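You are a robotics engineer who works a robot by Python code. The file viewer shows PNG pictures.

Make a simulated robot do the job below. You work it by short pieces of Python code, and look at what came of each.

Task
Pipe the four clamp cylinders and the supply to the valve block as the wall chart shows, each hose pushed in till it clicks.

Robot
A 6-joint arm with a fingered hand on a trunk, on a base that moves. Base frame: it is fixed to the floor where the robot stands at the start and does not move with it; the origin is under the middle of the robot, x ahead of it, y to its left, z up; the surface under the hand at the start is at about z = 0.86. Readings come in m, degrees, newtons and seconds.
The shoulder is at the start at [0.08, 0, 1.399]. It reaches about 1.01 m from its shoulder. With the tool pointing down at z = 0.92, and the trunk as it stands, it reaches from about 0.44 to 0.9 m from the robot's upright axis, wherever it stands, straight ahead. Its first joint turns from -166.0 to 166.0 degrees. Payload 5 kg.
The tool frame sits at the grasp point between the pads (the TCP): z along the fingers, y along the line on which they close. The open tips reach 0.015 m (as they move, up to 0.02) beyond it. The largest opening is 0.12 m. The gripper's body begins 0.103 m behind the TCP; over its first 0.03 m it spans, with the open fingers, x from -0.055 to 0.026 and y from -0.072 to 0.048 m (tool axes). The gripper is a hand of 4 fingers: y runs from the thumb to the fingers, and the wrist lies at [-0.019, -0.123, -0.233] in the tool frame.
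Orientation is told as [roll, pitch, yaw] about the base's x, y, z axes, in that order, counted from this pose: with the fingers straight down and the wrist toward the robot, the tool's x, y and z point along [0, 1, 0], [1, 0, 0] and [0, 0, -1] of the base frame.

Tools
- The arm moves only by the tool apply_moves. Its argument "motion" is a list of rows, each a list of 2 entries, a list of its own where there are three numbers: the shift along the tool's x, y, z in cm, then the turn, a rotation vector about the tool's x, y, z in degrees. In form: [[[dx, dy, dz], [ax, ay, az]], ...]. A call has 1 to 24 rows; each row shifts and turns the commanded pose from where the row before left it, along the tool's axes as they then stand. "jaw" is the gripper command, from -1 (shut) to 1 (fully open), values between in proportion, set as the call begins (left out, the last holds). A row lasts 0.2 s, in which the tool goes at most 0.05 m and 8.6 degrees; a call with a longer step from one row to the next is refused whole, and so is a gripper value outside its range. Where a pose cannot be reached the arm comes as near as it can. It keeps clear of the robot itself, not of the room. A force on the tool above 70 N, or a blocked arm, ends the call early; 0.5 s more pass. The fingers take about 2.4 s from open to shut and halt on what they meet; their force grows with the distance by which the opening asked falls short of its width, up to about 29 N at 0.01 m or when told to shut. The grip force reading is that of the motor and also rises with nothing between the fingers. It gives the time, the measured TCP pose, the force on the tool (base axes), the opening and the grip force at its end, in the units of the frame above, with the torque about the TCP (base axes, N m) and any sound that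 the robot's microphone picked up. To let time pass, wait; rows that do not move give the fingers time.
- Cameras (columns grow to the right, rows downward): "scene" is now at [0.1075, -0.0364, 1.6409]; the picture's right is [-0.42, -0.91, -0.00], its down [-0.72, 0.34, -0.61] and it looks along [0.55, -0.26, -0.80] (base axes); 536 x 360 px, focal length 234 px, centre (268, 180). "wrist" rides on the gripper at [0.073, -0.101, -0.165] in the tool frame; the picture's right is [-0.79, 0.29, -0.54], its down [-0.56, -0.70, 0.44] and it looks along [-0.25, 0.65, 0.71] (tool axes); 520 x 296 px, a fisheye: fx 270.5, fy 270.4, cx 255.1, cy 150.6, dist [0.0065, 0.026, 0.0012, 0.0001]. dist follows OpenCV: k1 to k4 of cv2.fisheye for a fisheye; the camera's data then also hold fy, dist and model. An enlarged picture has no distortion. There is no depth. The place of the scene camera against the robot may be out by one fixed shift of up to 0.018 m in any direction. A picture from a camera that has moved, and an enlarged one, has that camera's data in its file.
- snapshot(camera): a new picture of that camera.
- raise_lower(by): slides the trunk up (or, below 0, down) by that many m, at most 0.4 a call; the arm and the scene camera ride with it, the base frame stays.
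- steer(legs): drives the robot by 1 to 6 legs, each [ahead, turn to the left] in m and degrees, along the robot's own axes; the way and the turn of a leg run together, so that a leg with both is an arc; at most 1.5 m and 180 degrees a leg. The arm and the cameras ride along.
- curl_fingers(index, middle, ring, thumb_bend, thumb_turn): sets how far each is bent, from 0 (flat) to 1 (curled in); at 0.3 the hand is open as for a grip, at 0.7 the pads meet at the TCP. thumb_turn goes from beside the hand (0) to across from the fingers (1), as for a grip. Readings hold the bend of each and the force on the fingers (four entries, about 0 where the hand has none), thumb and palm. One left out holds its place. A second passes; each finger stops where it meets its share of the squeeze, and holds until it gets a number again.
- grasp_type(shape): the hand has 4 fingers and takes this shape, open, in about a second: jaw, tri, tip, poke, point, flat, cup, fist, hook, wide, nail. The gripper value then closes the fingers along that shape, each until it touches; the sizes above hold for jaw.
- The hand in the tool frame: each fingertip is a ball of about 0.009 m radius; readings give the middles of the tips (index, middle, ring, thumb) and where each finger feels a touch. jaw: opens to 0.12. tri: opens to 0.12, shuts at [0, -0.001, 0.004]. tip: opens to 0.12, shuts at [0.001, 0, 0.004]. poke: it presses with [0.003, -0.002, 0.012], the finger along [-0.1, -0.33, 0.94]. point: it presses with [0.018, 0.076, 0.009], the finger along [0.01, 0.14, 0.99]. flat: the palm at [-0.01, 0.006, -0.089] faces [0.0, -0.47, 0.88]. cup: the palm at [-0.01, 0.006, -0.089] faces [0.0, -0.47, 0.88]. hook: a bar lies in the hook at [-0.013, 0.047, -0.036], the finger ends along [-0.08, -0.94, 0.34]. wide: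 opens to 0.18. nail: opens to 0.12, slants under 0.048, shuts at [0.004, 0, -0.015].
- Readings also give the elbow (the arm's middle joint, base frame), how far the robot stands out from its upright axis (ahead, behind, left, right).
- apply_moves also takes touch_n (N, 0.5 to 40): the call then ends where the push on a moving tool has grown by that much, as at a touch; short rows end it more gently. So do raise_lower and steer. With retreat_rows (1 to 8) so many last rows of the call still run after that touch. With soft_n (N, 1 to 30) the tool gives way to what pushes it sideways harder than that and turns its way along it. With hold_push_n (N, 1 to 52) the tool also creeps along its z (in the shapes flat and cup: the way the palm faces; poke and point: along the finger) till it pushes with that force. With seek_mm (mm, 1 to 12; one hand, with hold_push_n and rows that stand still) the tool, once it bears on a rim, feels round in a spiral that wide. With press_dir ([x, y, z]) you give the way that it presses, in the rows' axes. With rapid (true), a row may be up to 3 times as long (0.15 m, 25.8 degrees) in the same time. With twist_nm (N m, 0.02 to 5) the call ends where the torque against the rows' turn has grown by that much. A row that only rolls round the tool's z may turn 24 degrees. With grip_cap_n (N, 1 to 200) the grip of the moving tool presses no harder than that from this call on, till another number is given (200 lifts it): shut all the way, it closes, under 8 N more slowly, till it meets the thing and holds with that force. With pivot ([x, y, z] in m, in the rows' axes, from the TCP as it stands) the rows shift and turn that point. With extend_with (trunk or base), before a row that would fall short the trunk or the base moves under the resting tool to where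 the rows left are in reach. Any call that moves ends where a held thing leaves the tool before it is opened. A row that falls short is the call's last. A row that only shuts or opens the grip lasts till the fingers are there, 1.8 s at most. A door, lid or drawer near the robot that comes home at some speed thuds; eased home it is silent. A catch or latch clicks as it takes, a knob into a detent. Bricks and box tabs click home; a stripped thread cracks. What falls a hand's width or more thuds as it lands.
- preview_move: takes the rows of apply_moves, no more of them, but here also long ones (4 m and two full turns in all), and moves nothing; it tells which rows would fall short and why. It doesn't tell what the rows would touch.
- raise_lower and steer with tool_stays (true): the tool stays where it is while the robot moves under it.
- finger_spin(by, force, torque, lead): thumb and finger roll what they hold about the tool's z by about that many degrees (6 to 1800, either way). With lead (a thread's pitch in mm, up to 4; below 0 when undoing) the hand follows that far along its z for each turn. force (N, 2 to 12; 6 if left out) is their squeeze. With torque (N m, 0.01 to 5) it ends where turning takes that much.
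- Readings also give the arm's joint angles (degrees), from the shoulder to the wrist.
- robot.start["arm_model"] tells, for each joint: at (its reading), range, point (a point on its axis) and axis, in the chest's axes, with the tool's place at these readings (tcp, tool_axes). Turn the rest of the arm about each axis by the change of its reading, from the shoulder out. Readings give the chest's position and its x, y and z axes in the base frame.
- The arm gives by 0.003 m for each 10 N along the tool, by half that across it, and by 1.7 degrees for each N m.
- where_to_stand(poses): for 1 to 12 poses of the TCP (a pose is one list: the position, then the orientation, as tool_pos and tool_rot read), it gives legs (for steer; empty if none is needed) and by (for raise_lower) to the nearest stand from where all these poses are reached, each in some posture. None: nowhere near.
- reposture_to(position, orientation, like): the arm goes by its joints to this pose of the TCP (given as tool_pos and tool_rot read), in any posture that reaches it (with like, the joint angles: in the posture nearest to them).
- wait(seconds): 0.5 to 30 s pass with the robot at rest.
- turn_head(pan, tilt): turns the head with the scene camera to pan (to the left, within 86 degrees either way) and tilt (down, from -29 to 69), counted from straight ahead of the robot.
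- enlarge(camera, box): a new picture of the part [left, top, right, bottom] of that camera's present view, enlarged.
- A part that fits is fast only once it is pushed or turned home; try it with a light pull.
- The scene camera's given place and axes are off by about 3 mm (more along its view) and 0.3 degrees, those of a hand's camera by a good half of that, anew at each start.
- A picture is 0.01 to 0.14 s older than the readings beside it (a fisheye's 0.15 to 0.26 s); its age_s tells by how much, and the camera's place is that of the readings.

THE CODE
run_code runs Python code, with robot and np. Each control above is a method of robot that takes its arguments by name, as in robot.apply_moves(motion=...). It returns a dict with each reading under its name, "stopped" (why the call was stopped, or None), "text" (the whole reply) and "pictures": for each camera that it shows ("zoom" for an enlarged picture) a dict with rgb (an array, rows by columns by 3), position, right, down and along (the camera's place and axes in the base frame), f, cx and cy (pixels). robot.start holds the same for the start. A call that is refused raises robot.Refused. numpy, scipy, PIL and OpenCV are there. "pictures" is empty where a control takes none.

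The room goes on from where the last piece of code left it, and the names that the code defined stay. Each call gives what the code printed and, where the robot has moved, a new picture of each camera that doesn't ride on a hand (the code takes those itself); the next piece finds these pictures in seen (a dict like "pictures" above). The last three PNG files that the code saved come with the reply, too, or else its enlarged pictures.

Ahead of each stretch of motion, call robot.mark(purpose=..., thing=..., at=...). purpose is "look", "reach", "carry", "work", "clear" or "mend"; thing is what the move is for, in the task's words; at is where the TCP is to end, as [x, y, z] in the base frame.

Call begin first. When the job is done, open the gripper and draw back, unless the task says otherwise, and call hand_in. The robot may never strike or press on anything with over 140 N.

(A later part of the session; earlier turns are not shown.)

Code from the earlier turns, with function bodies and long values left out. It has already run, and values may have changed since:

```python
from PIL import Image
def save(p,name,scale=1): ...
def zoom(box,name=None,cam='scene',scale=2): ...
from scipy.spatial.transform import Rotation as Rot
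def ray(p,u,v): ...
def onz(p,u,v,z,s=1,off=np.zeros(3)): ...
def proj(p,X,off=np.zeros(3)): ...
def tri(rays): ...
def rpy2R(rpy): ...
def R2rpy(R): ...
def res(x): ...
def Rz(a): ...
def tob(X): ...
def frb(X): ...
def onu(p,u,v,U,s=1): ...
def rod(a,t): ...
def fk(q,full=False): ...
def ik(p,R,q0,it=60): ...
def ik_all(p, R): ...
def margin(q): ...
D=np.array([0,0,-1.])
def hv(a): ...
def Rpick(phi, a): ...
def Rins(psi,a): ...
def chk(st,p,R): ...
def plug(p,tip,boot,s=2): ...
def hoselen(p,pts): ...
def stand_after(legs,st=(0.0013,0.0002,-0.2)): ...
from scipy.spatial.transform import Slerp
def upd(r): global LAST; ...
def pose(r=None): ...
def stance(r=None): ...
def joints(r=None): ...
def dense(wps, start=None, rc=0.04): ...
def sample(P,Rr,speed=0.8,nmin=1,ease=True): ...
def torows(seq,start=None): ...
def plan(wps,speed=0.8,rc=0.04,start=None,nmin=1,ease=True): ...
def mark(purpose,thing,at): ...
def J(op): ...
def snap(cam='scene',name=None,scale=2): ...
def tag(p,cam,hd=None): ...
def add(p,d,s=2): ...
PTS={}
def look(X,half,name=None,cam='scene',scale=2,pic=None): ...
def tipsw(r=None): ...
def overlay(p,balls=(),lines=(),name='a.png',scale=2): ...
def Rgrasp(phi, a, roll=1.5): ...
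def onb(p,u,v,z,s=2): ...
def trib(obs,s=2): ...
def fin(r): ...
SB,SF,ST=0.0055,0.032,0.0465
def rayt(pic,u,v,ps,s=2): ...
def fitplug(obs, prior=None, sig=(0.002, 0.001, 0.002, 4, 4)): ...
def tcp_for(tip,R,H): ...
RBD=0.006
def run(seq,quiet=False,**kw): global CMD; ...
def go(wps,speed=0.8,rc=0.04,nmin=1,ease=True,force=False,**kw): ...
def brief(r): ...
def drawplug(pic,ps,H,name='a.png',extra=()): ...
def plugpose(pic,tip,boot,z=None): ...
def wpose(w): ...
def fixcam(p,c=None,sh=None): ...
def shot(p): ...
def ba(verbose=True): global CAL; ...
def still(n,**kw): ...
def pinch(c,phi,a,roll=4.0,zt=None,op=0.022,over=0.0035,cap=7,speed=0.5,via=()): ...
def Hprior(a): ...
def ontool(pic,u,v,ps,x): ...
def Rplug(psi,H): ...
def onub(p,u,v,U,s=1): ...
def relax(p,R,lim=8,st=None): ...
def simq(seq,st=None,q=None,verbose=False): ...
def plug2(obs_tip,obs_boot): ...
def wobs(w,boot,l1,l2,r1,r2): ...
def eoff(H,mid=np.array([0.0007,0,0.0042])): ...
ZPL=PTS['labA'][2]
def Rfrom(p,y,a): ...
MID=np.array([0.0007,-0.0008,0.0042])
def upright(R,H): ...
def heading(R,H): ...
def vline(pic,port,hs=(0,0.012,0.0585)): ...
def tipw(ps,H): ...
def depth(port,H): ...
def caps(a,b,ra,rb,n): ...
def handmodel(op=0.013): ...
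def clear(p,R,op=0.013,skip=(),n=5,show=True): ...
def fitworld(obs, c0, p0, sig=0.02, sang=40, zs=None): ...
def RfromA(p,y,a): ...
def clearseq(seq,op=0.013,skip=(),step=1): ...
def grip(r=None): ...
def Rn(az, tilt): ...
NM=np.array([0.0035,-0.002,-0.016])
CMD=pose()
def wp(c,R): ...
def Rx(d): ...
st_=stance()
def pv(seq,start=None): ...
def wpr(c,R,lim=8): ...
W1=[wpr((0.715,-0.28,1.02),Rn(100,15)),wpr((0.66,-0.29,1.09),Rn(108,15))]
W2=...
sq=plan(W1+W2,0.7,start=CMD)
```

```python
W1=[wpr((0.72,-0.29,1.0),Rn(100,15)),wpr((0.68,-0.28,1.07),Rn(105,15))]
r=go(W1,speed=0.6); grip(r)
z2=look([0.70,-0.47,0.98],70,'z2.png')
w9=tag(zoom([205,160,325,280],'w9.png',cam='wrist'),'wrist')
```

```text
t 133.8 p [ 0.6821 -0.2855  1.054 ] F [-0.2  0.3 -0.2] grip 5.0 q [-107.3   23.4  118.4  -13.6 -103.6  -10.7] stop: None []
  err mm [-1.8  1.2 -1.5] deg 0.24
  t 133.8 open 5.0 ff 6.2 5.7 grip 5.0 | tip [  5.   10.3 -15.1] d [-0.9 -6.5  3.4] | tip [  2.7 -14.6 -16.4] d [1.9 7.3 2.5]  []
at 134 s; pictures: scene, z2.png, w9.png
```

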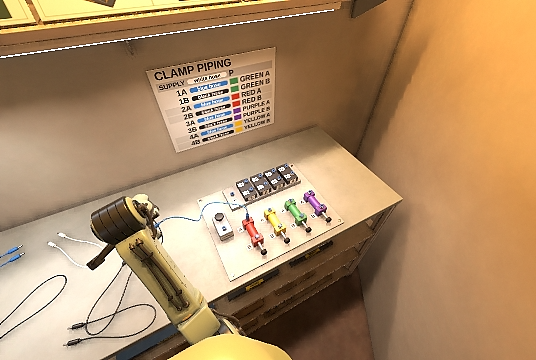

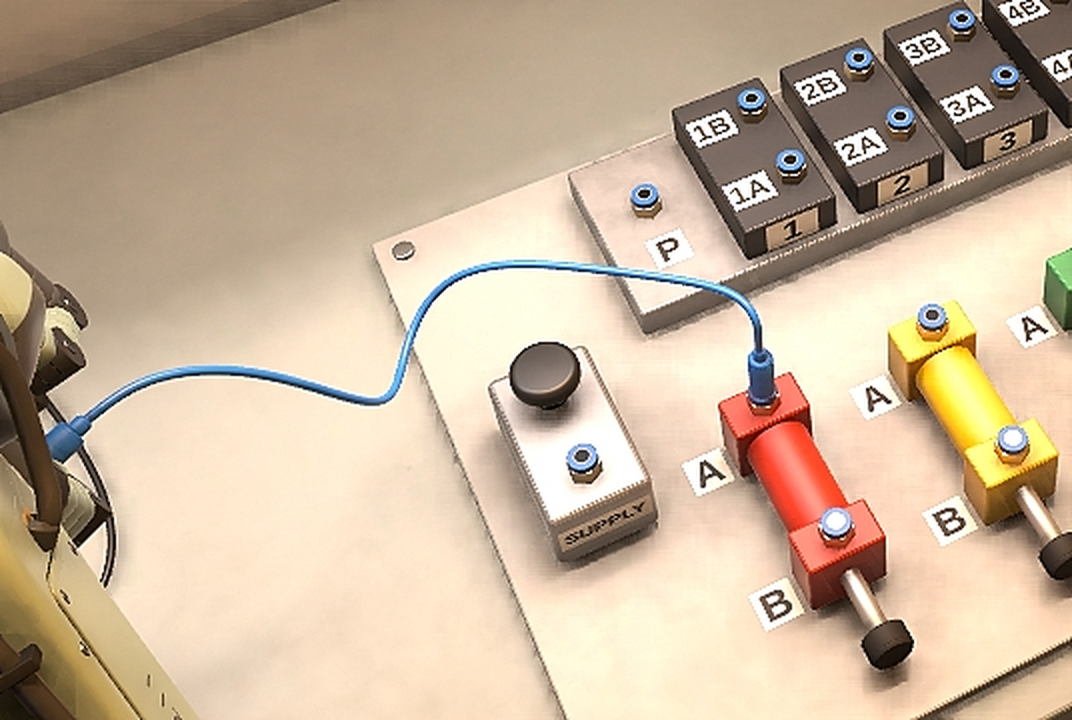

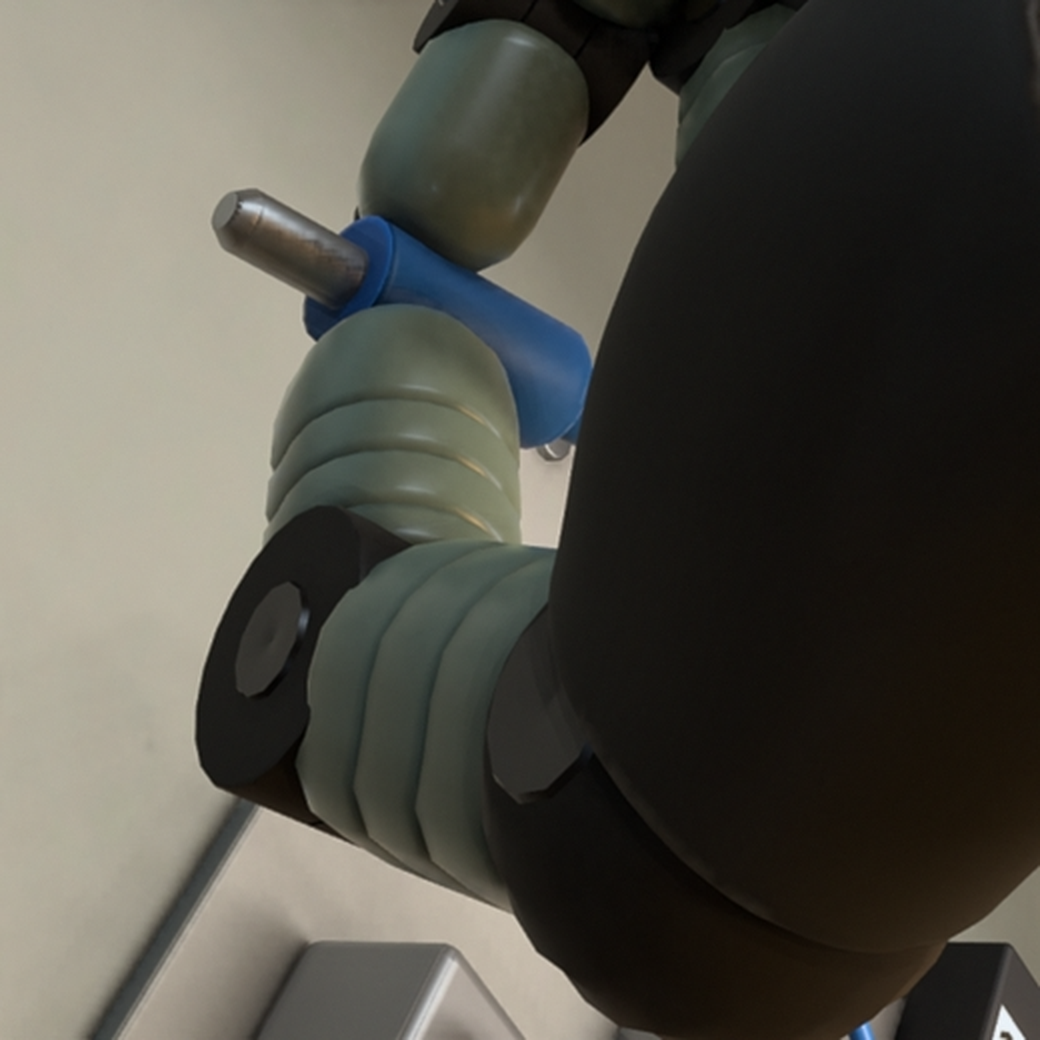

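```python
W2=[wpr((0.63,-0.43,1.075),Rn(115,12)),wpr((0.56,-0.61,1.06),Rn(135,25)@Rx(5)),wpr((0.455,-0.695,0.97),Rn(155,35)@Rx(18)),wpr((0.425,-0.71,0.83),Rn(160,40)@Rx(18))]
sq=plan(W2,0.65,start=CMD); print(simq(sq,verbose=True)); clearseq(sq[3:],0.013); pv(sq)
```

```text
[ 0.68  -0.297  1.056] [-106.   23.  120.  -12. -104.  -12.] 0.0
[ 0.672 -0.323  1.057] [-102.   21.  123.   -8. -105.  -15.] 0.0
[ 0.662 -0.354  1.058] [ -97.   20.  126.   -3. -105.  -19.] 0.0
[ 0.652 -0.384  1.059] [ -92.   18.  128.    2. -106.  -23.] 0.0
[ 0.642 -0.415  1.059] [ -86.   17.  130.    7. -106.  -27.] 0.0
[ 0.632 -0.445  1.059] [ -81.   16.  132.   12. -107.  -32.] 0.0
[ 0.621 -0.475  1.058] [ -76.   15.  133.   16. -107.  -38.] 0.0
[ 0.61  -0.505  1.055] [ -71.   14.  133.   19. -107.  -44.] 0.0
[ 0.599 -0.535  1.053] [ -67.   13.  134.   22. -107.  -51.] 0.0
[ 0.588 -0.565  1.051] [ -62.   13.  134.   25. -107.  -57.] 0.0
[ 0.576 -0.595  1.048] [ -57.   12.  133.   29. -107.  -64.] 0.0
[ 0.56  -0.621  1.039] [ -52.   11.  132.   31. -107.  -72.] 0.0
[ 0.54  -0.64   1.024] [ -48.    9.  132.   33. -107.  -79.] 0.0
[ 0.52  -0.657  1.006] [ -44.    7.  131.   34. -106.  -87.] 0.0
[ 0.499 -0.674  0.988] [ -41.    5.  130.   35. -106.  -95.] 0.0
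[ 0.479 -0.691  0.97 ] [ -37.    3.  129.   35. -106. -104.] 0.0
[ 0.464 -0.702  0.944] [ -34.    1.  127.   36. -103. -111.] 0.0
[ 0.455 -0.708  0.914] [ -32.   -2.  123.   37.  -99. -118.] 0.0
[ 0.449 -0.711  0.883] [ -30.   -4.  119.   38.  -95. -124.] 0.0
[ 0.442 -0.714  0.851] [ -28.   -6.  115.   40.  -92. -130.] 0.0
[ 0.438 -0.716  0.828] [ -26.   -6.  111.   41.  -89. -135.] 0.0
[ 0.436 -0.717  0.82 ] [ -26.   -6.  110.   41.  -88. -137.] 0.0
{'n': 22, 'margin': 8.1, 'err': 0.0, 'step': 8.3, 'elbowz': 1.181, 'wristz': 1.286, 'wall': 0.362, 'q': array([ -25.7,   -6.5,  110.1,   41.2,  -88.2, -136.9])}
  min clearance 23 mm curled-table at row 18 of 19
  preview: every row is in reach
fingertips at the last pose, as now bent (base frame): [[0.126, -0.812, 0.823], [0.112, -0.794, 0.876], [0.12, -0.802, 0.897], [0.107, -0.827, 0.832]]
at 135 s; pictures: scene
```

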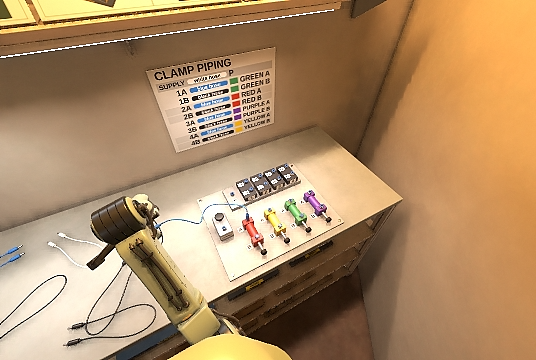

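```python
r=run(sq[:14]); grip(r)
z2=look([0.62,-0.55,0.95],70,'z2.png')
w7=snap('wrist','w7.png')
```

```text
t 137.6 p [ 0.5737 -0.5951  1.0456] F [ 0.8  0.7 -0.1] grip 4.7 q [ -55.9   11.5  133.    29.5 -105.9  -65.1] stop: stopped in row 13: the held thing left the tool; the commanded pose is now the measured one [('heard', 'thud')]
  err mm [54.1 62.2 39.6] deg 12.04
  t 137.6 open 0.0 ff 0.0 0.0 grip 4.7 | tip [  5.8   6.9 -14.7] | tip [  3.3  -8.2 -16. ] stopped in row 13: the held thing left the tool; the commanded pose is now the measured one [('heard', 'thud')]
at 138 s; pictures: scene, z2.png, w7.png
```

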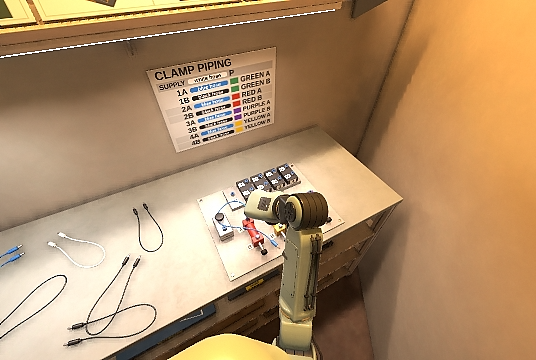

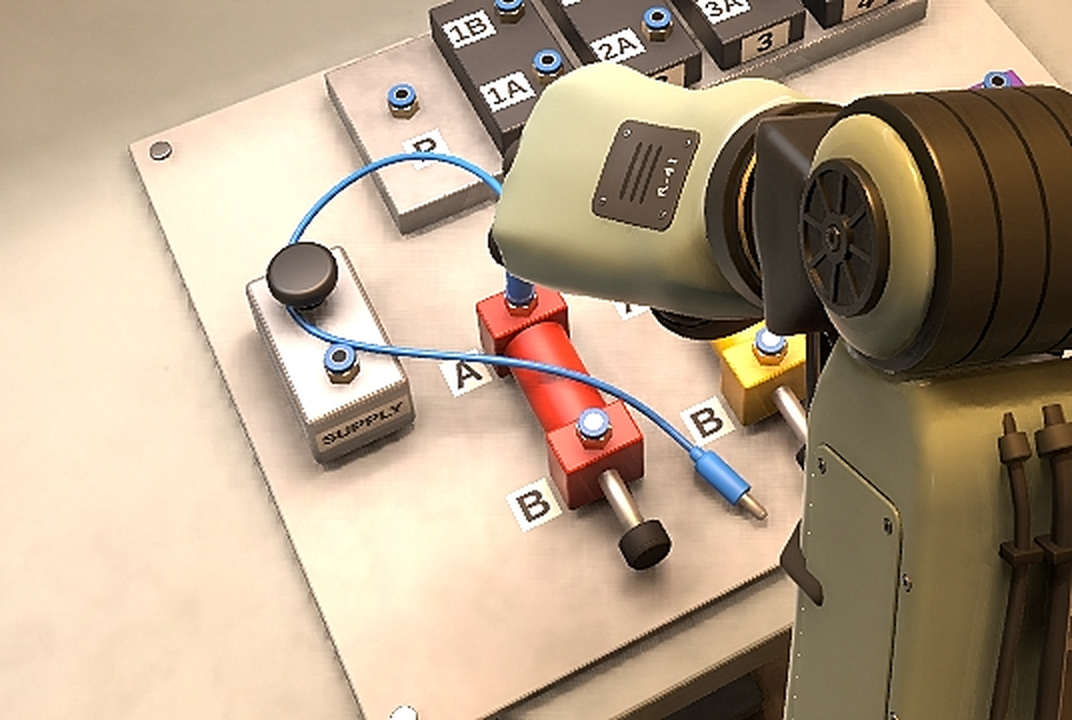

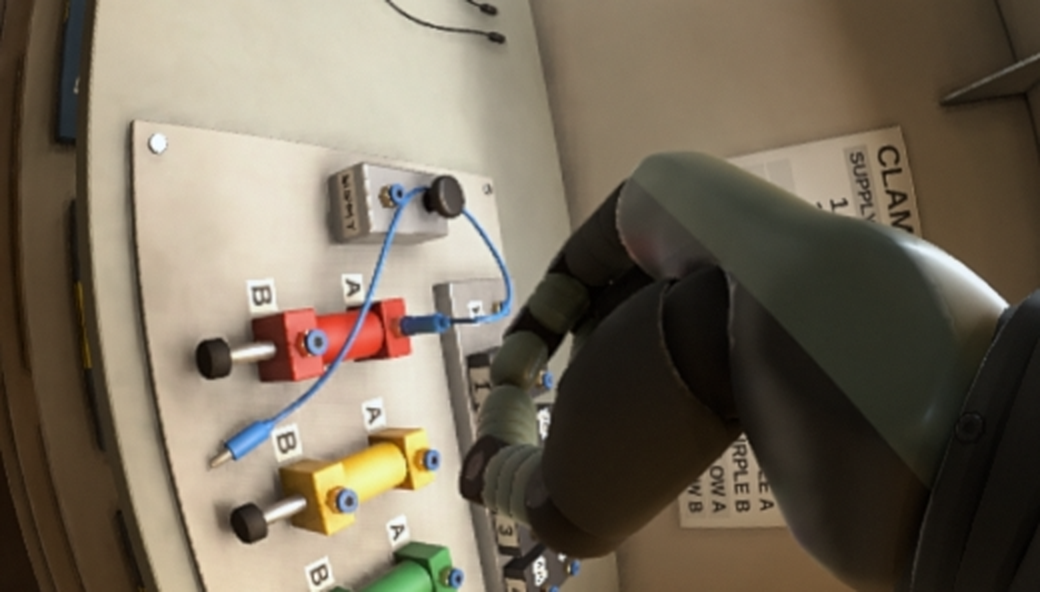

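```python
za=look([0.565,-0.61,0.88],22,'za.png')
wa=look([0.565,-0.61,0.88],35,'wa.png',cam='wrist')
zb=look([0.72,-0.485,0.92],22,'zb.png')
```

```text
at 138 s; pictures: za.png, wa.png, zb.png
```

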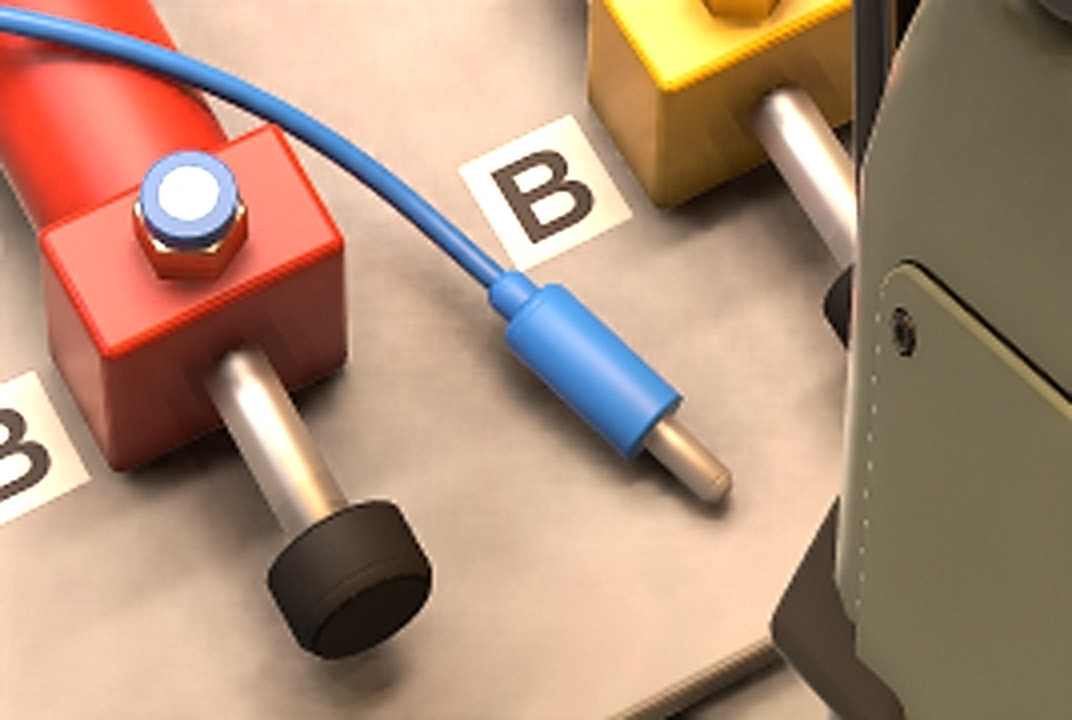

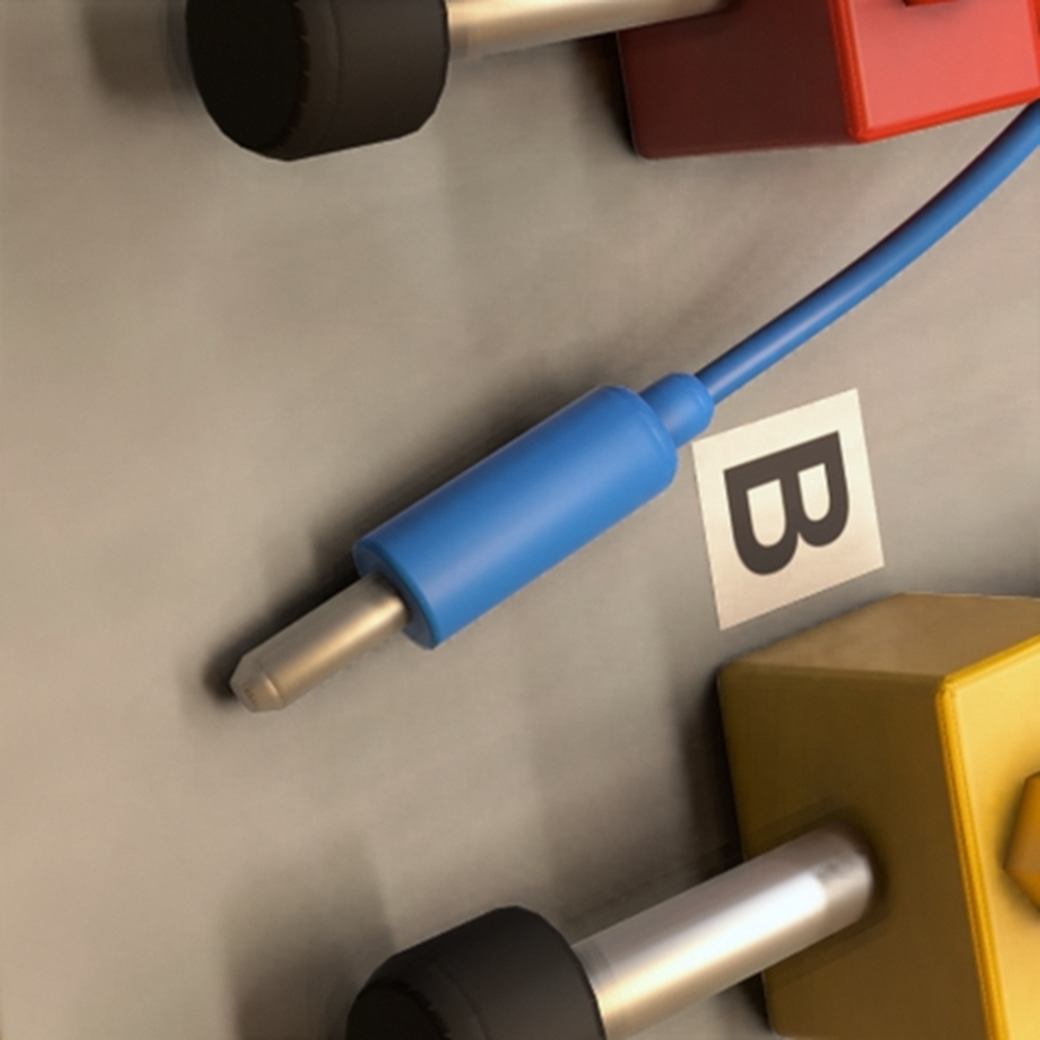

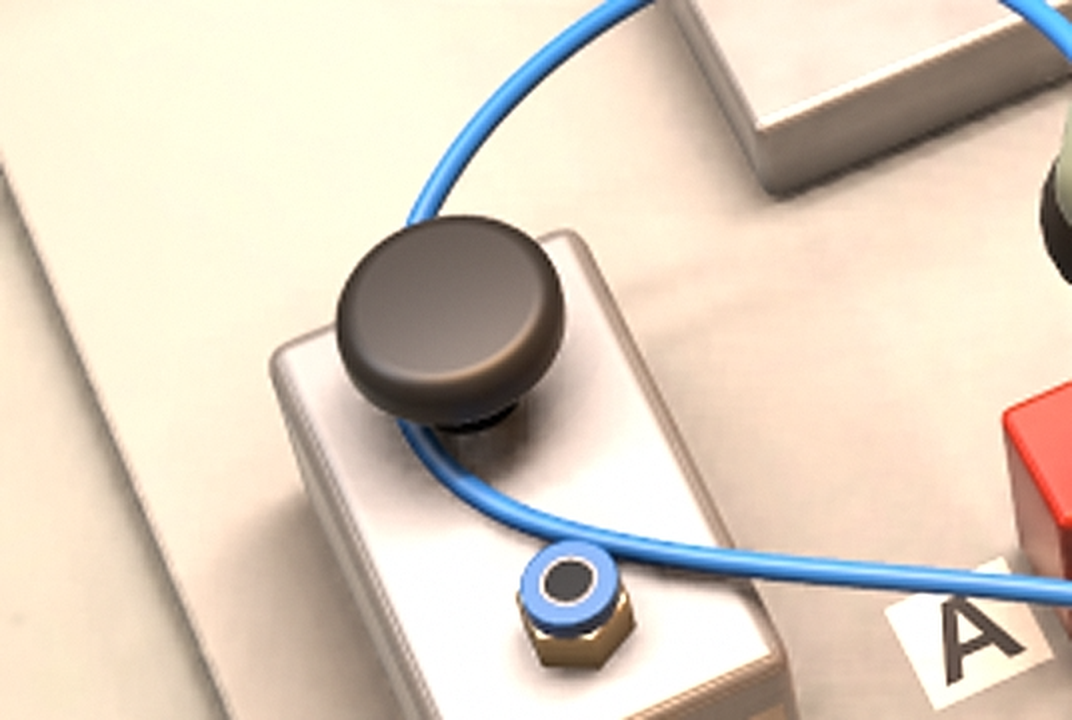

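```python
obs=[(za,'pt',723,498,ST),(za,'pt',503,283,0.0),(za,'sil',563,288,RBD),(za,'sil',678,398,RBD),(za,'sil',510,348,RBD),(za,'sil',625,454,RBD),
(wa,'pt',243,695,ST),(wa,'pt',396,597,SF),(wa,'pt',702,392,0.0),(wa,'sil',597,388,RBD),(wa,'sil',360,541,RBD),(wa,'sil',668,487,RBD),(wa,'sil',440,643,RBD)]
cY,pY=fitworld(obs,np.array([0.56,-0.615,0.88]),hv(-165)+0.3*D,zs=[(ST-0.002,ZPL+0.003,0.0007)])
print('tip',cY+pY*(ST-0.018))
azY=np.degrees(np.arctan2(pY[1],pY[0]))
def Rp(p,d): return Rot.from_rotvec(np.array(p)*np.radians(d)).as_matrix()
st_=stance()
for opt in 'BA':
  for a_ in (35,45,55):
    for roll in (-30,-15,0,15,30):
        y_=Rp(pY,roll)@hv(azY+(90 if opt=='B' else -90)); R_=(Rfrom if opt=='B' else RfromA)(pY,y_,a_); p_=cY-R_@MID
        so=[q for q in chk(st_,p_,R_)]; cl=clear(p_,R_,0.022,show=False)
        print(opt,a_,roll,np.round(so[0]) if so else None,'%.0f %s-%s'%(cl[0]*1000,cl[1],cl[2]))
```

```text
C [ 0.5628 -0.6137  0.8765] p [-0.9338 -0.3193 -0.1617] az -161.1 el -9.3 sd mm [0.7 0.6 0.7] deg [0.3 1.2] maxres 2.8
tip [ 0.5362 -0.6228  0.8719]
B 35 -30 None -13 curled-yBfit
B 35 -15 [ -76.   19.   94.  -34. -112.   30.] -10 index-yBblk
B 35 0 [ -82.   15.   96.  -46. -107.   39.] -6 thumb-rrod
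B 35 15 [ -88.   12.   94.  -59. -103.   50.] -12 thumb-rrod
B 35 30 [ -93.   10.   87.  -71. -102.   64.] -13 thumb-rrod
B 45 -30 None -13 curled-yBblk
B 45 -15 [ -79.   22.   86.  -41. -114.   26.] -9 index-yBblk
B 45 0 [ -84.   19.   87.  -52. -110.   36.] -8 thumb-rrod
B 45 15 [ -89.   17.   84.  -63. -107.   48.] -13 thumb-rrod
B 45 30 [ -93.   16.   76.  -74. -107.   61.] -13 thumb-rrod
B 55 -30 None -13 curled-yBblk
B 55 -15 [ -81.   26.   77.  -47. -114.   23.] -12 curled-yBblk
B 55 0 [ -86.   23.   76.  -57. -112.   34.] -14 thumb-rBfit
B 55 15 [ -90.   22.   72.  113.  111. -134.] -14 thumb-rBblk
B 55 30 [ -92.   23.   64.  -76. -112.   61.] -14 thumb-rBblk
A 35 -30 None -14 thumb-ybarrel
A 35 -15 None -13 thumb-yBblk
A 35 0 None -13 curled-rBblk
A 35 15 None -13 curled-rBfit
A 35 30 None -13 curled-rBblk
A 45 -30 None -14 thumb-ybarrel
A 45 -15 None -13 thumb-yBblk
A 45 0 None -13 curled-rBfit
A 45 15 None -13 curled-rBfit
A 45 30 None -13 curled-rBblk
A 55 -30 None -29 wrist-2Afit
A 55 -15 None -13 curled-rbarrel
A 55 0 None -15 palm-rAplug
A 55 15 [ -70.   60.    5.    1. -111. -106.] -18 palm-rAplug
A 55 30 None -21 palm-rAplug
at 138 s; pictures: none, as the robot has not moved
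```

```python
zc=look([0.66,-0.53,0.91],40,'zc.png')
wc=look([0.66,-0.53,0.91],62,'wc.png',cam='wrist')
import cv2
from scipy import ndimage as ndi
def bluemask(p):
    im=p['rgb'].astype(float); r_,g_,b_=im[...,0],im[...,1],im[...,2]
    return (b_>r_*1.35+8)&(b_>50)
m=bluemask(wc); Image.fromarray((m*255).astype('uint8')).resize((1040,1040)).save('m.png')
```

```text
at 138 s; pictures: zc.png, wc.png, m.png
```

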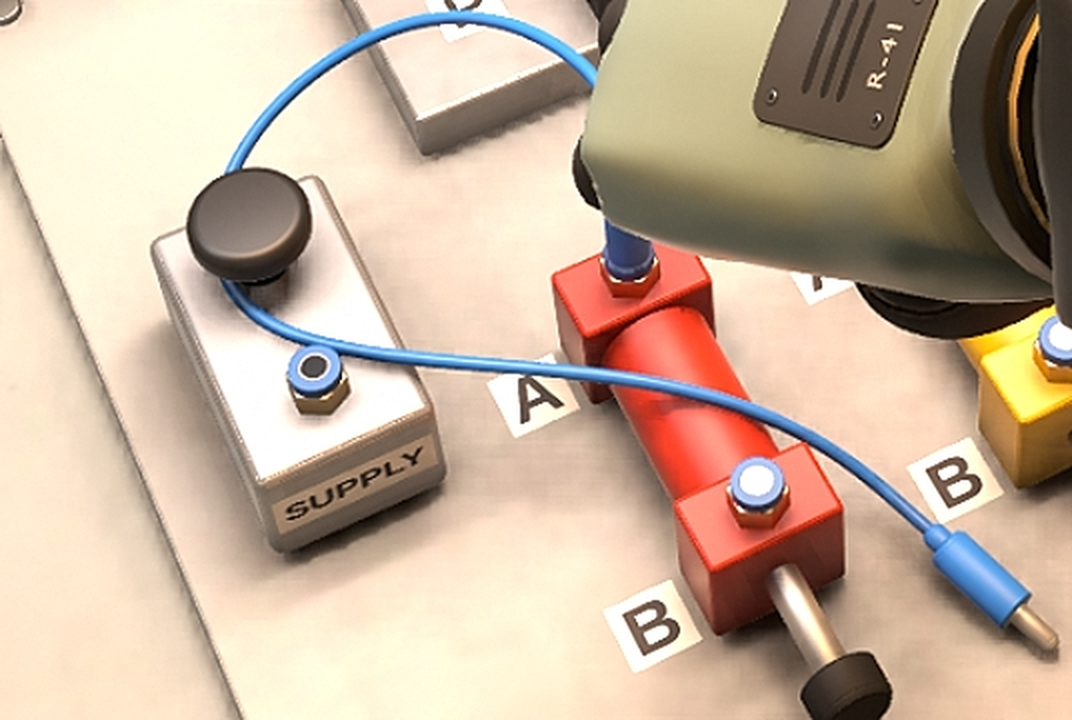

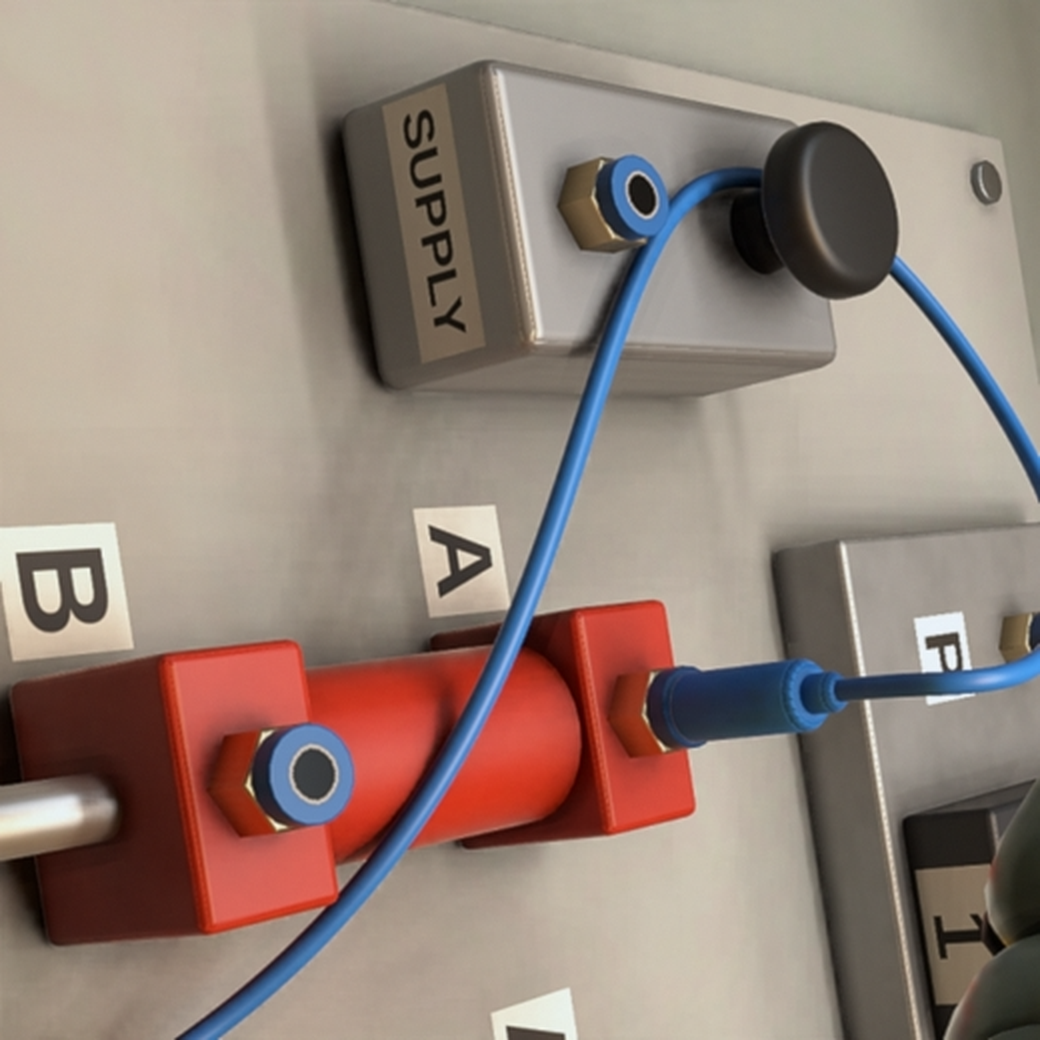

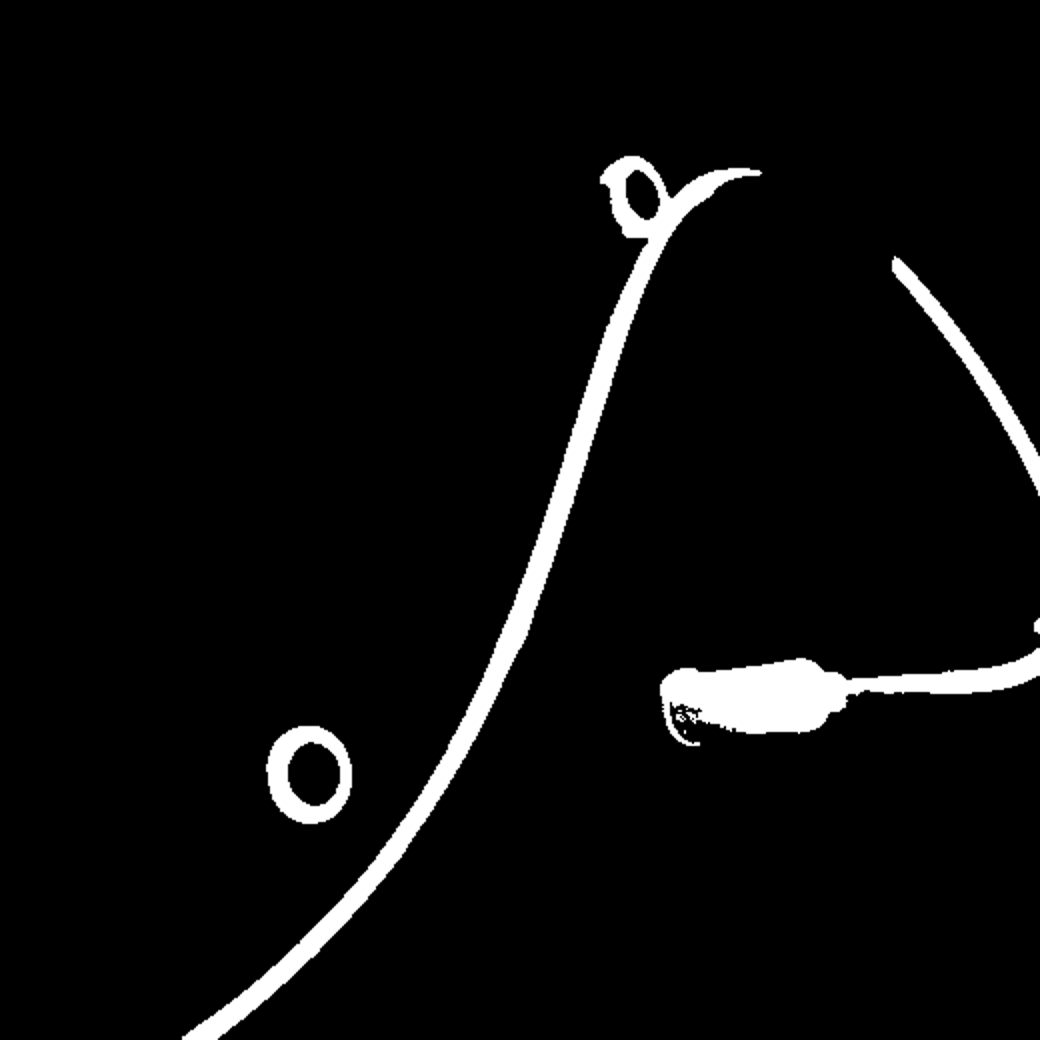

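```python
for uv,zz in (((605,365),0.9107),((575,465),0.910),((550,535),0.909),((520,615),0.908),((480,705),0.9065),((430,790),0.905)):
    print(onb(wc,*uv,zz))
for uv,zz in (((400,355),0.9107),((480,363),0.91),((560,370),0.9085),((680,388),0.905)):
    print('s',onb(zc,*uv,zz))
print(onb(wc,643,196,0.921),onb(wc,314,776,0.919))
HA=onb(wc,605,365,0.9107); HB=onb(wc,480,705,0.9065); dH=(HB-HA)/np.linalg.norm(HB-HA); azH=np.degrees(np.arctan2(dH[1],dH[0])); print(azH)
res=[]
for f in (0.3,0.4,0.5,0.6):
  for dy in (-30,-15,0,15,30):
    for lean in (-15,0,15,30):
      for roll in (-20,-10,0,10,20):
        R_=Rp(hv(azH+dy),roll)@Rpick(azH+dy,lean); c_=HA+(HB-HA)*f; p_=c_+[0,0,-0.008]-R_@MID
        cl=clear(p_,R_,0.012,show=False); res.append((round(cl[0]*1000,1),f,dy,lean,roll,cl[1],cl[2],len(chk(st_,p_,R_))))
res.sort(reverse=True)
for x in res[:15]: print(x)
```

```text
[ 0.6767 -0.5012  0.9107]
[ 0.6662 -0.5186  0.91  ]
[ 0.6586 -0.5302  0.909 ]
[ 0.65  -0.543  0.908]
[ 0.6396 -0.5566  0.9065]
[ 0.6281 -0.5685  0.905 ]
s [ 0.6791 -0.4996  0.9107]
s [ 0.6668 -0.518   0.91  ]
s [ 0.6554 -0.5367  0.9085]
s [ 0.6367 -0.564   0.905 ]
[ 0.682 -0.473  0.921] [ 0.596  -0.5624  0.919 ]
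-123.77413936572373
(np.float64(9.5), 0.4, 15, 30, 20, np.str_('index'), 'supply', 2)
(np.float64(8.6), 0.4, 15, 30, 10, np.str_('index'), 'supply', 2)
(np.float64(8.5), 0.5, 30, 30, 20, np.str_('itip'), 'rAblk', 1)
(np.float64(8.5), 0.5, 30, 30, 10, np.str_('itip'), 'rAblk', 1)
(np.float64(7.8), 0.4, 0, 15, 20, np.str_('itip'), 'rAblk', 2)
(np.float64(7.8), 0.3, 30, 15, 20, np.str_('itip'), 'supply', 1)
(np.float64(7.6), 0.4, 15, 30, 0, np.str_('index'), 'supply', 1)
(np.float64(7.4), 0.4, 15, 15, 20, np.str_('curled'), 'rAplug', 2)
(np.float64(7.1), 0.5, 30, 30, 0, np.str_('index'), 'supply', 2)
(np.float64(7.0), 0.4, 30, 30, 20, np.str_('index'), 'supply', 1)
(np.float64(6.9), 0.4, 0, 0, 20, np.str_('curled'), 'rAplug', 2)
(np.float64(6.9), 0.3, 30, 15, 10, np.str_('index'), 'supply', 1)
(np.float64(6.8), 0.4, 15, 30, -10, np.str_('index'), 'supply', 1)
(np.float64(5.8), 0.5, 30, 30, -10, np.str_('index'), 'supply', 2)
(np.float64(5.5), 0.4, 30, 15, 20, np.str_('curled'), 'rAplug', 1)
at 138 s; pictures: none, as the robot has not moved
```

```python
cH=np.array([0.6617,-0.5258,0.9095]); Rg=Rp(hv(azH+15),12)@Rpick(azH+15,28); tgt=cH+[0,0,-0.009]-Rg@MID
clear(tgt,Rg,0.016)
zt_=Rg[:,2]; pre=tgt-0.02*zt_+[0,0,0.025]
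def wt(c,R,lim=8,M=None):
    M=MID if M is None else M
    R2=relax(np.array(c)-R@M,R,lim)[1]; return (np.array(c)-R2@M,R2)
CMD=pose()
W0=[(pre+[-0.02,0,0.05],Slerp([0,1],Rot.from_matrix([CMD[1],Rg]))(0.8).as_matrix()),(pre,Rg)]
sq0=plan(W0,0.9,start=CMD); print(simq(sq0)); clearseq(sq0[:len(sq0)//2],0.08); clearseq(sq0,0.016); pv(sq0)
W1=[wt((0.668,-0.515,0.95),Rg),wt((0.70,-0.415,0.975),Rpick(-135,15)),wt((0.71,-0.41,1.14),Rpick(-130,0))]
W2=[wt((0.65,-0.58,1.17),Rpick(-125,-5)),wt((0.51,-0.74,1.11),Rpick(-130,0)),wt((0.44,-0.75,0.93),Rpick(-135,10))]
sq1=plan(W1+W2,0.7,start=(tgt,Rg)); print(simq(sq1,q=chk(st_,tgt,Rg)[0],verbose=True)); clearseq(sq1,0.0)
```

```text
clear: ['itip-rAblk 7', 'curled-rAplug 11', 'index-supply 12', 'ttip-supply 12', 'itip-rbarrel 14']
{'n': 10, 'margin': 11.1, 'err': 0.0, 'step': 10.6, 'elbowz': 1.105, 'wristz': 1.258, 'wall': 0.538, 'q': array([-94.8,   6.6, 112.7, -40.4, -79.5,   9.4])}
  min clearance 55 mm itip-rAplug at row 4 of 5
  min clearance 27 mm ttip-supply at row 9 of 10
  preview: every row is in reach
fingertips at the last pose, as now bent (base frame): [[0.423, -0.725, 0.958], [0.411, -0.708, 1.0], [0.394, -0.713, 1.018], [0.409, -0.715, 0.958]]
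[ 0.664 -0.522  0.916] [-94.   5. 109. -40. -75.  12.] 0.0
[ 0.667 -0.515  0.944] [-95.   7. 111. -40. -79.  10.] 0.0
[ 0.675 -0.494  0.959] [-97.  12. 110. -41. -87.  14.] 0.0
[ 0.681 -0.475  0.964] [-99.  15. 108. -42. -92.  18.] 0.0
[ 0.688 -0.455  0.969] [-100.   19.  105.  -42.  -98.   23.] 0.0
[ 0.694 -0.436  0.974] [-101.   22.  102.  -42. -103.   28.] 0.0
[ 0.701 -0.418  0.995] [-102.   25.  102.  -40. -107.   32.] 0.0
[ 0.703 -0.414  1.029] [-102.   26.  108.  -39. -107.   30.] 0.0
[ 0.705 -0.413  1.063] [-101.   26.  113.  -38. -107.   28.] 0.0
[ 0.707 -0.412  1.098] [-101.   26.  118.  -36. -107.   26.] 0.0
[ 0.706 -0.417  1.131] [ -99.   27.  123.  -33. -107.   25.] 0.0
[ 0.698 -0.444  1.15 ] [ -95.   27.  128.  -29. -107.   22.] 0.0
[ 0.686 -0.476  1.156] [ -90.   26.  131.  -25. -107.   19.] 0.0
[ 0.675 -0.508  1.161] [ -85.   25.  134.  -20. -107.   17.] 0.0
[ 0.663 -0.54   1.167] [ -79.   25.  135.  -15. -107.   14.] 0.0
[ 0.65  -0.571  1.17 ] [ -74.   24.  137.  -10. -107.   12.] 0.0
[ 0.631 -0.6    1.166] [ -69.   23.  138.   -6. -107.   10.] 0.0
[ 0.61  -0.625  1.157] [ -64.   22.  139.   -4. -108.    8.] 0.0
[ 0.588 -0.65   1.148] [ -60.   21.  140.   -2. -108.    6.] 0.0
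[ 0.566 -0.675  1.139] [ -56.   20.  140.   -0. -108.    4.] 0.0
[ 0.544 -0.7    1.129] [ -51.   19.  140.    1. -108.    1.] 0.0
[ 0.523 -0.725  1.118] [ -47.   18.  139.    3. -107.   -1.] 0.0
[ 0.503 -0.74   1.094] [ -45.   15.  138.    3. -105.   -3.] 0.0
[ 0.49  -0.743  1.063] [ -44.   12.  136.    1. -102.   -5.] 0.0
[ 0.478 -0.745  1.031] [-44.   8. 135.  -1. -99.  -6.] 0.0
[ 0.465 -0.747  0.999] [-44.   5. 132.  -3. -96.  -6.] 0.0
[ 0.453 -0.749  0.966] [-44.   3. 130.  -5. -93.  -7.] 0.0
[ 0.444 -0.75   0.942] [-44.   1. 128.  -7. -90.  -7.] 0.0
[ 0.441 -0.751  0.934] [-44.   0. 127.  -7. -90.  -7.] 0.0
{'n': 29, 'margin': 6.8, 'err': 0.0, 'step': 7.3, 'elbowz': 1.08, 'wristz': 1.353, 'wall': 0.461, 'q': array([-44. ,   0.4, 126.8,  -7.3, -89.6,  -6.9])}
  min clearance 10 mm ttip-supply at row 0 of 29
at 138 s; pictures: scene
```

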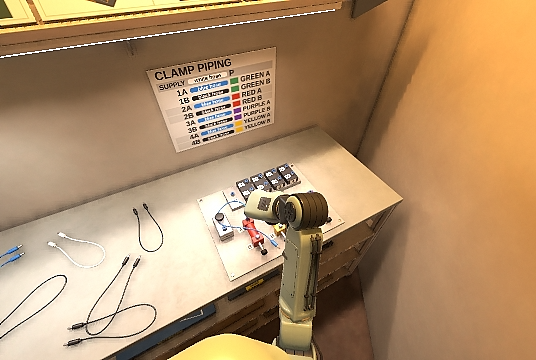

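```python
mark('mend','blue hose hooked on the supply knob',tgt)
r=upd(robot.grasp_type(shape='tip'))
sq0=plan(W0,0.75,start=CMD,nmin=12)
r=run(sq0,jaw=J(0.016),grip_cap_n=5); fin(r)
wd=look(cH,45,'wd.png',cam='wrist')
overlay(wd,[(cH,0.002,'red'),(PTS['S'],0.006,'lime'),(PTS['rA']+[0,0,0.032],0.003,'lime'),(PTS['rB'],0.006,'lime')],[(HA,HB,'yellow')],'wdo.png')
```

```text
t 141.5 p [ 0.6618 -0.5149  0.948 ] F [ 0.4  0.3 -0.3] grip 0.0 q [-94.9   6.8 112.6 -40.5 -79.5   9.3] stop: None []
  err mm [ 0.2 -0.4  1.1] deg 0.22
  tips [0.0025, 0.0162, 0.0051] [0.0006, -0.0181, 0.0047] ff [0.0, 0.1, 0.0, 0.1, 0.0, 0.0] touch None open 0.0139 grip 0.0 F [ 0.4  0.3 -0.3] z 0.9458 0.9399 t 141.5 None []
at 141 s; pictures: scene, wd.png, wdo.png
```

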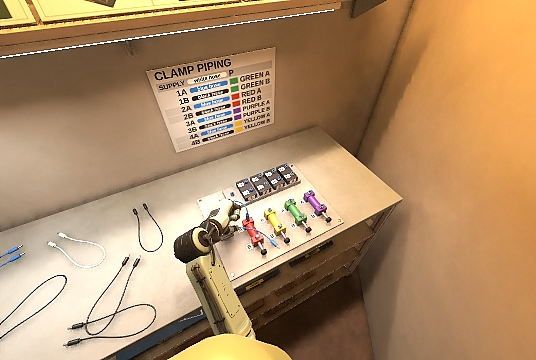

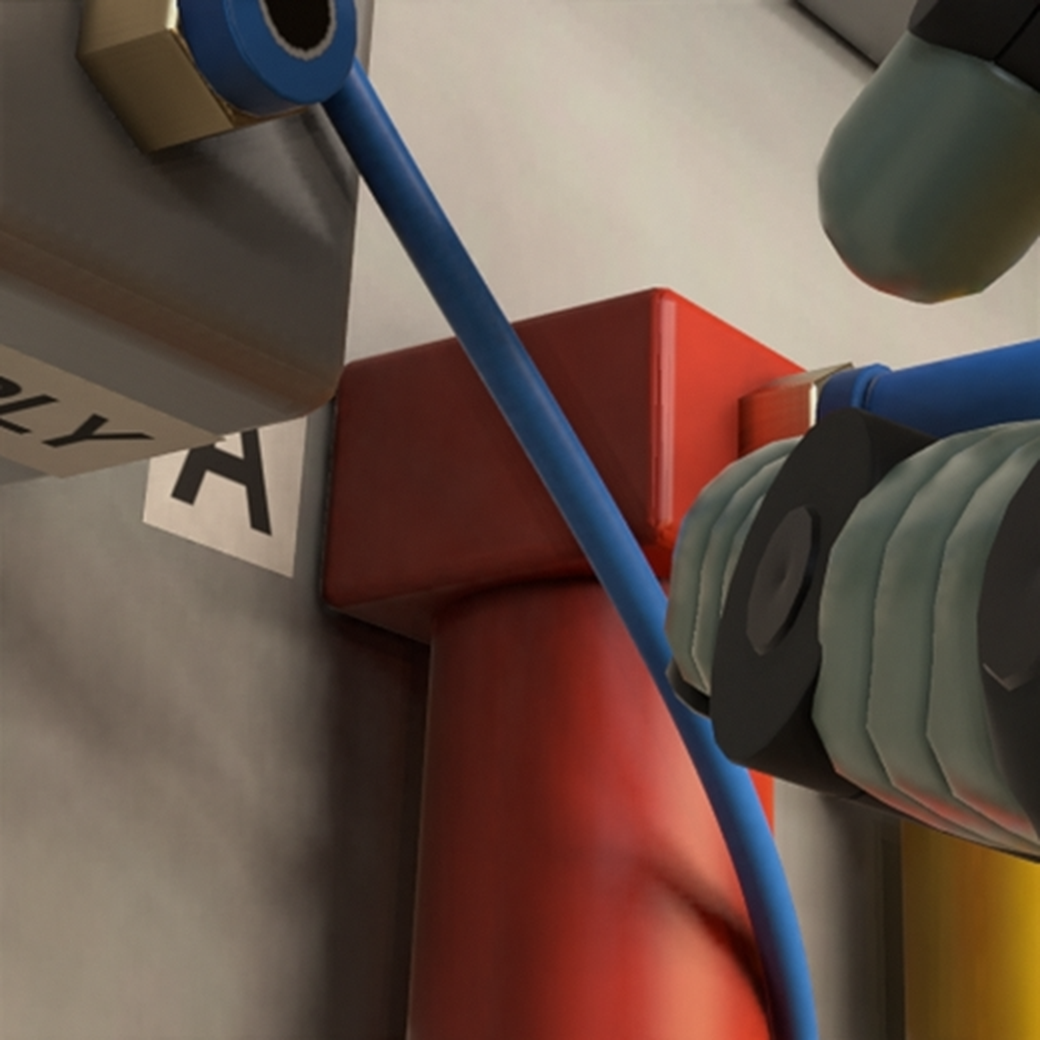

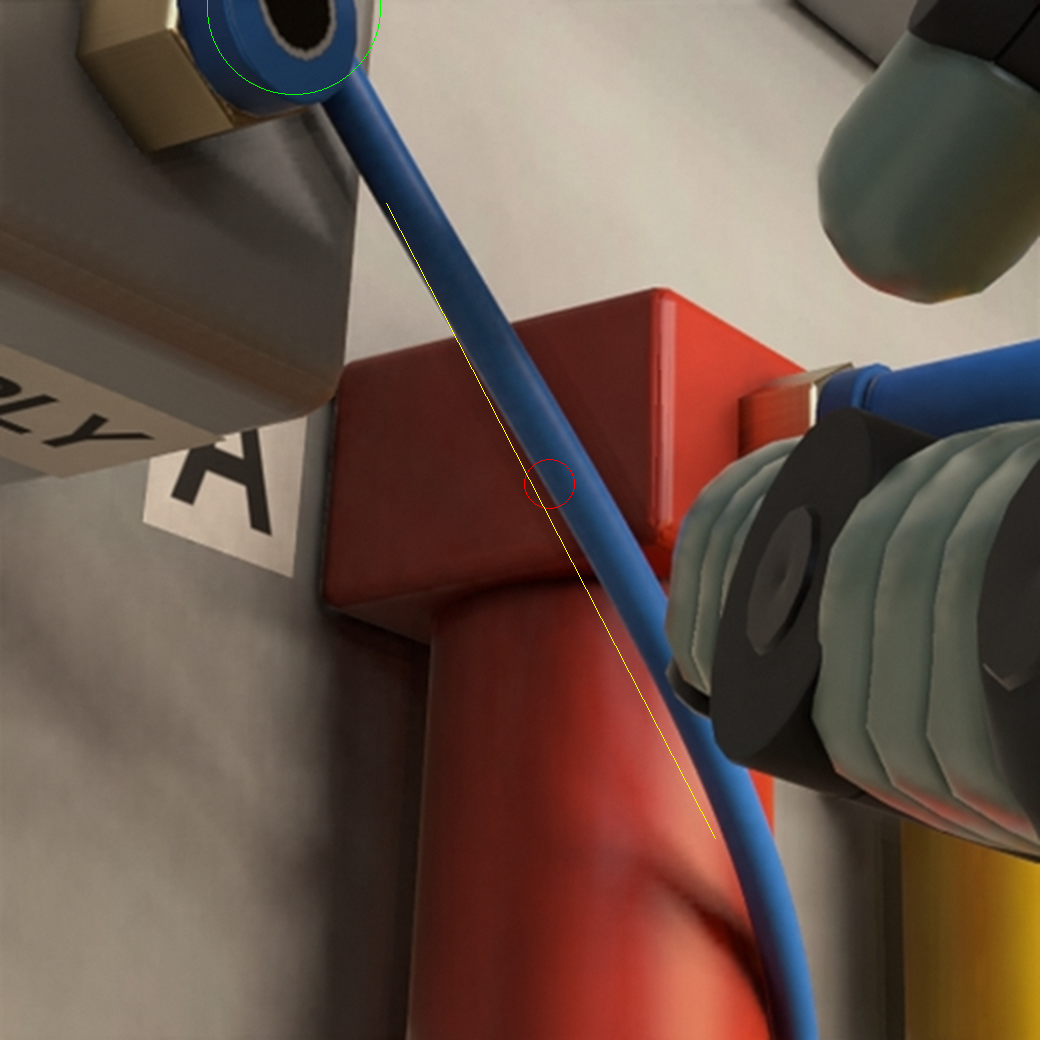

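```python
cH=cH+[0.0003,-0.0003,0.001]
e_=np.cross(Rg[:,1],dH); e_/=np.linalg.norm(e_); e_*=np.sign(e_@D); print(e_)
tgt=cH+0.0095*e_-Rg@MID; clear(tgt,Rg,0.014)
r=go([(cH-0.014*e_-Rg@MID,Rg),(tgt,Rg)],speed=0.3,rc=0.008); grip(r)
r=still(3,jaw=-1,grip_cap_n=5); grip(r)
wd=tag(zoom([205,160,325,280],'wd.png',cam='wrist'),'wrist')
```

```text
[ 0.1994 -0.0593 -0.9781]
  clear: ['itip-rAblk 7', 'ttip-supply 10', 'curled-rAplug 11', 'thumb-supply 12', 'index-supply 12']
t 142.9 p [ 0.6636 -0.5262  0.9067] F [-0.1 -0.7 -0.6] grip 0.0 q [-93.3   5.1 107.2 -40.6 -73.2  12.7] stop: None []
  err mm [-0.6 -0.9  1.4] deg 0.24
  t 142.9 open 15.4 ff 0.0 0.0 grip 0.0 | tip [ 2.  17.2  4.8] | tip [  0.4 -19.7   4.3]  []
  t 144.4 open 0.0 ff 0.1 0.0 grip 5.3 | tip [3.4 5.6 5.3] | tip [-0.5 -7.3  3.5]  []
at 144 s; pictures: scene, wd.png
```

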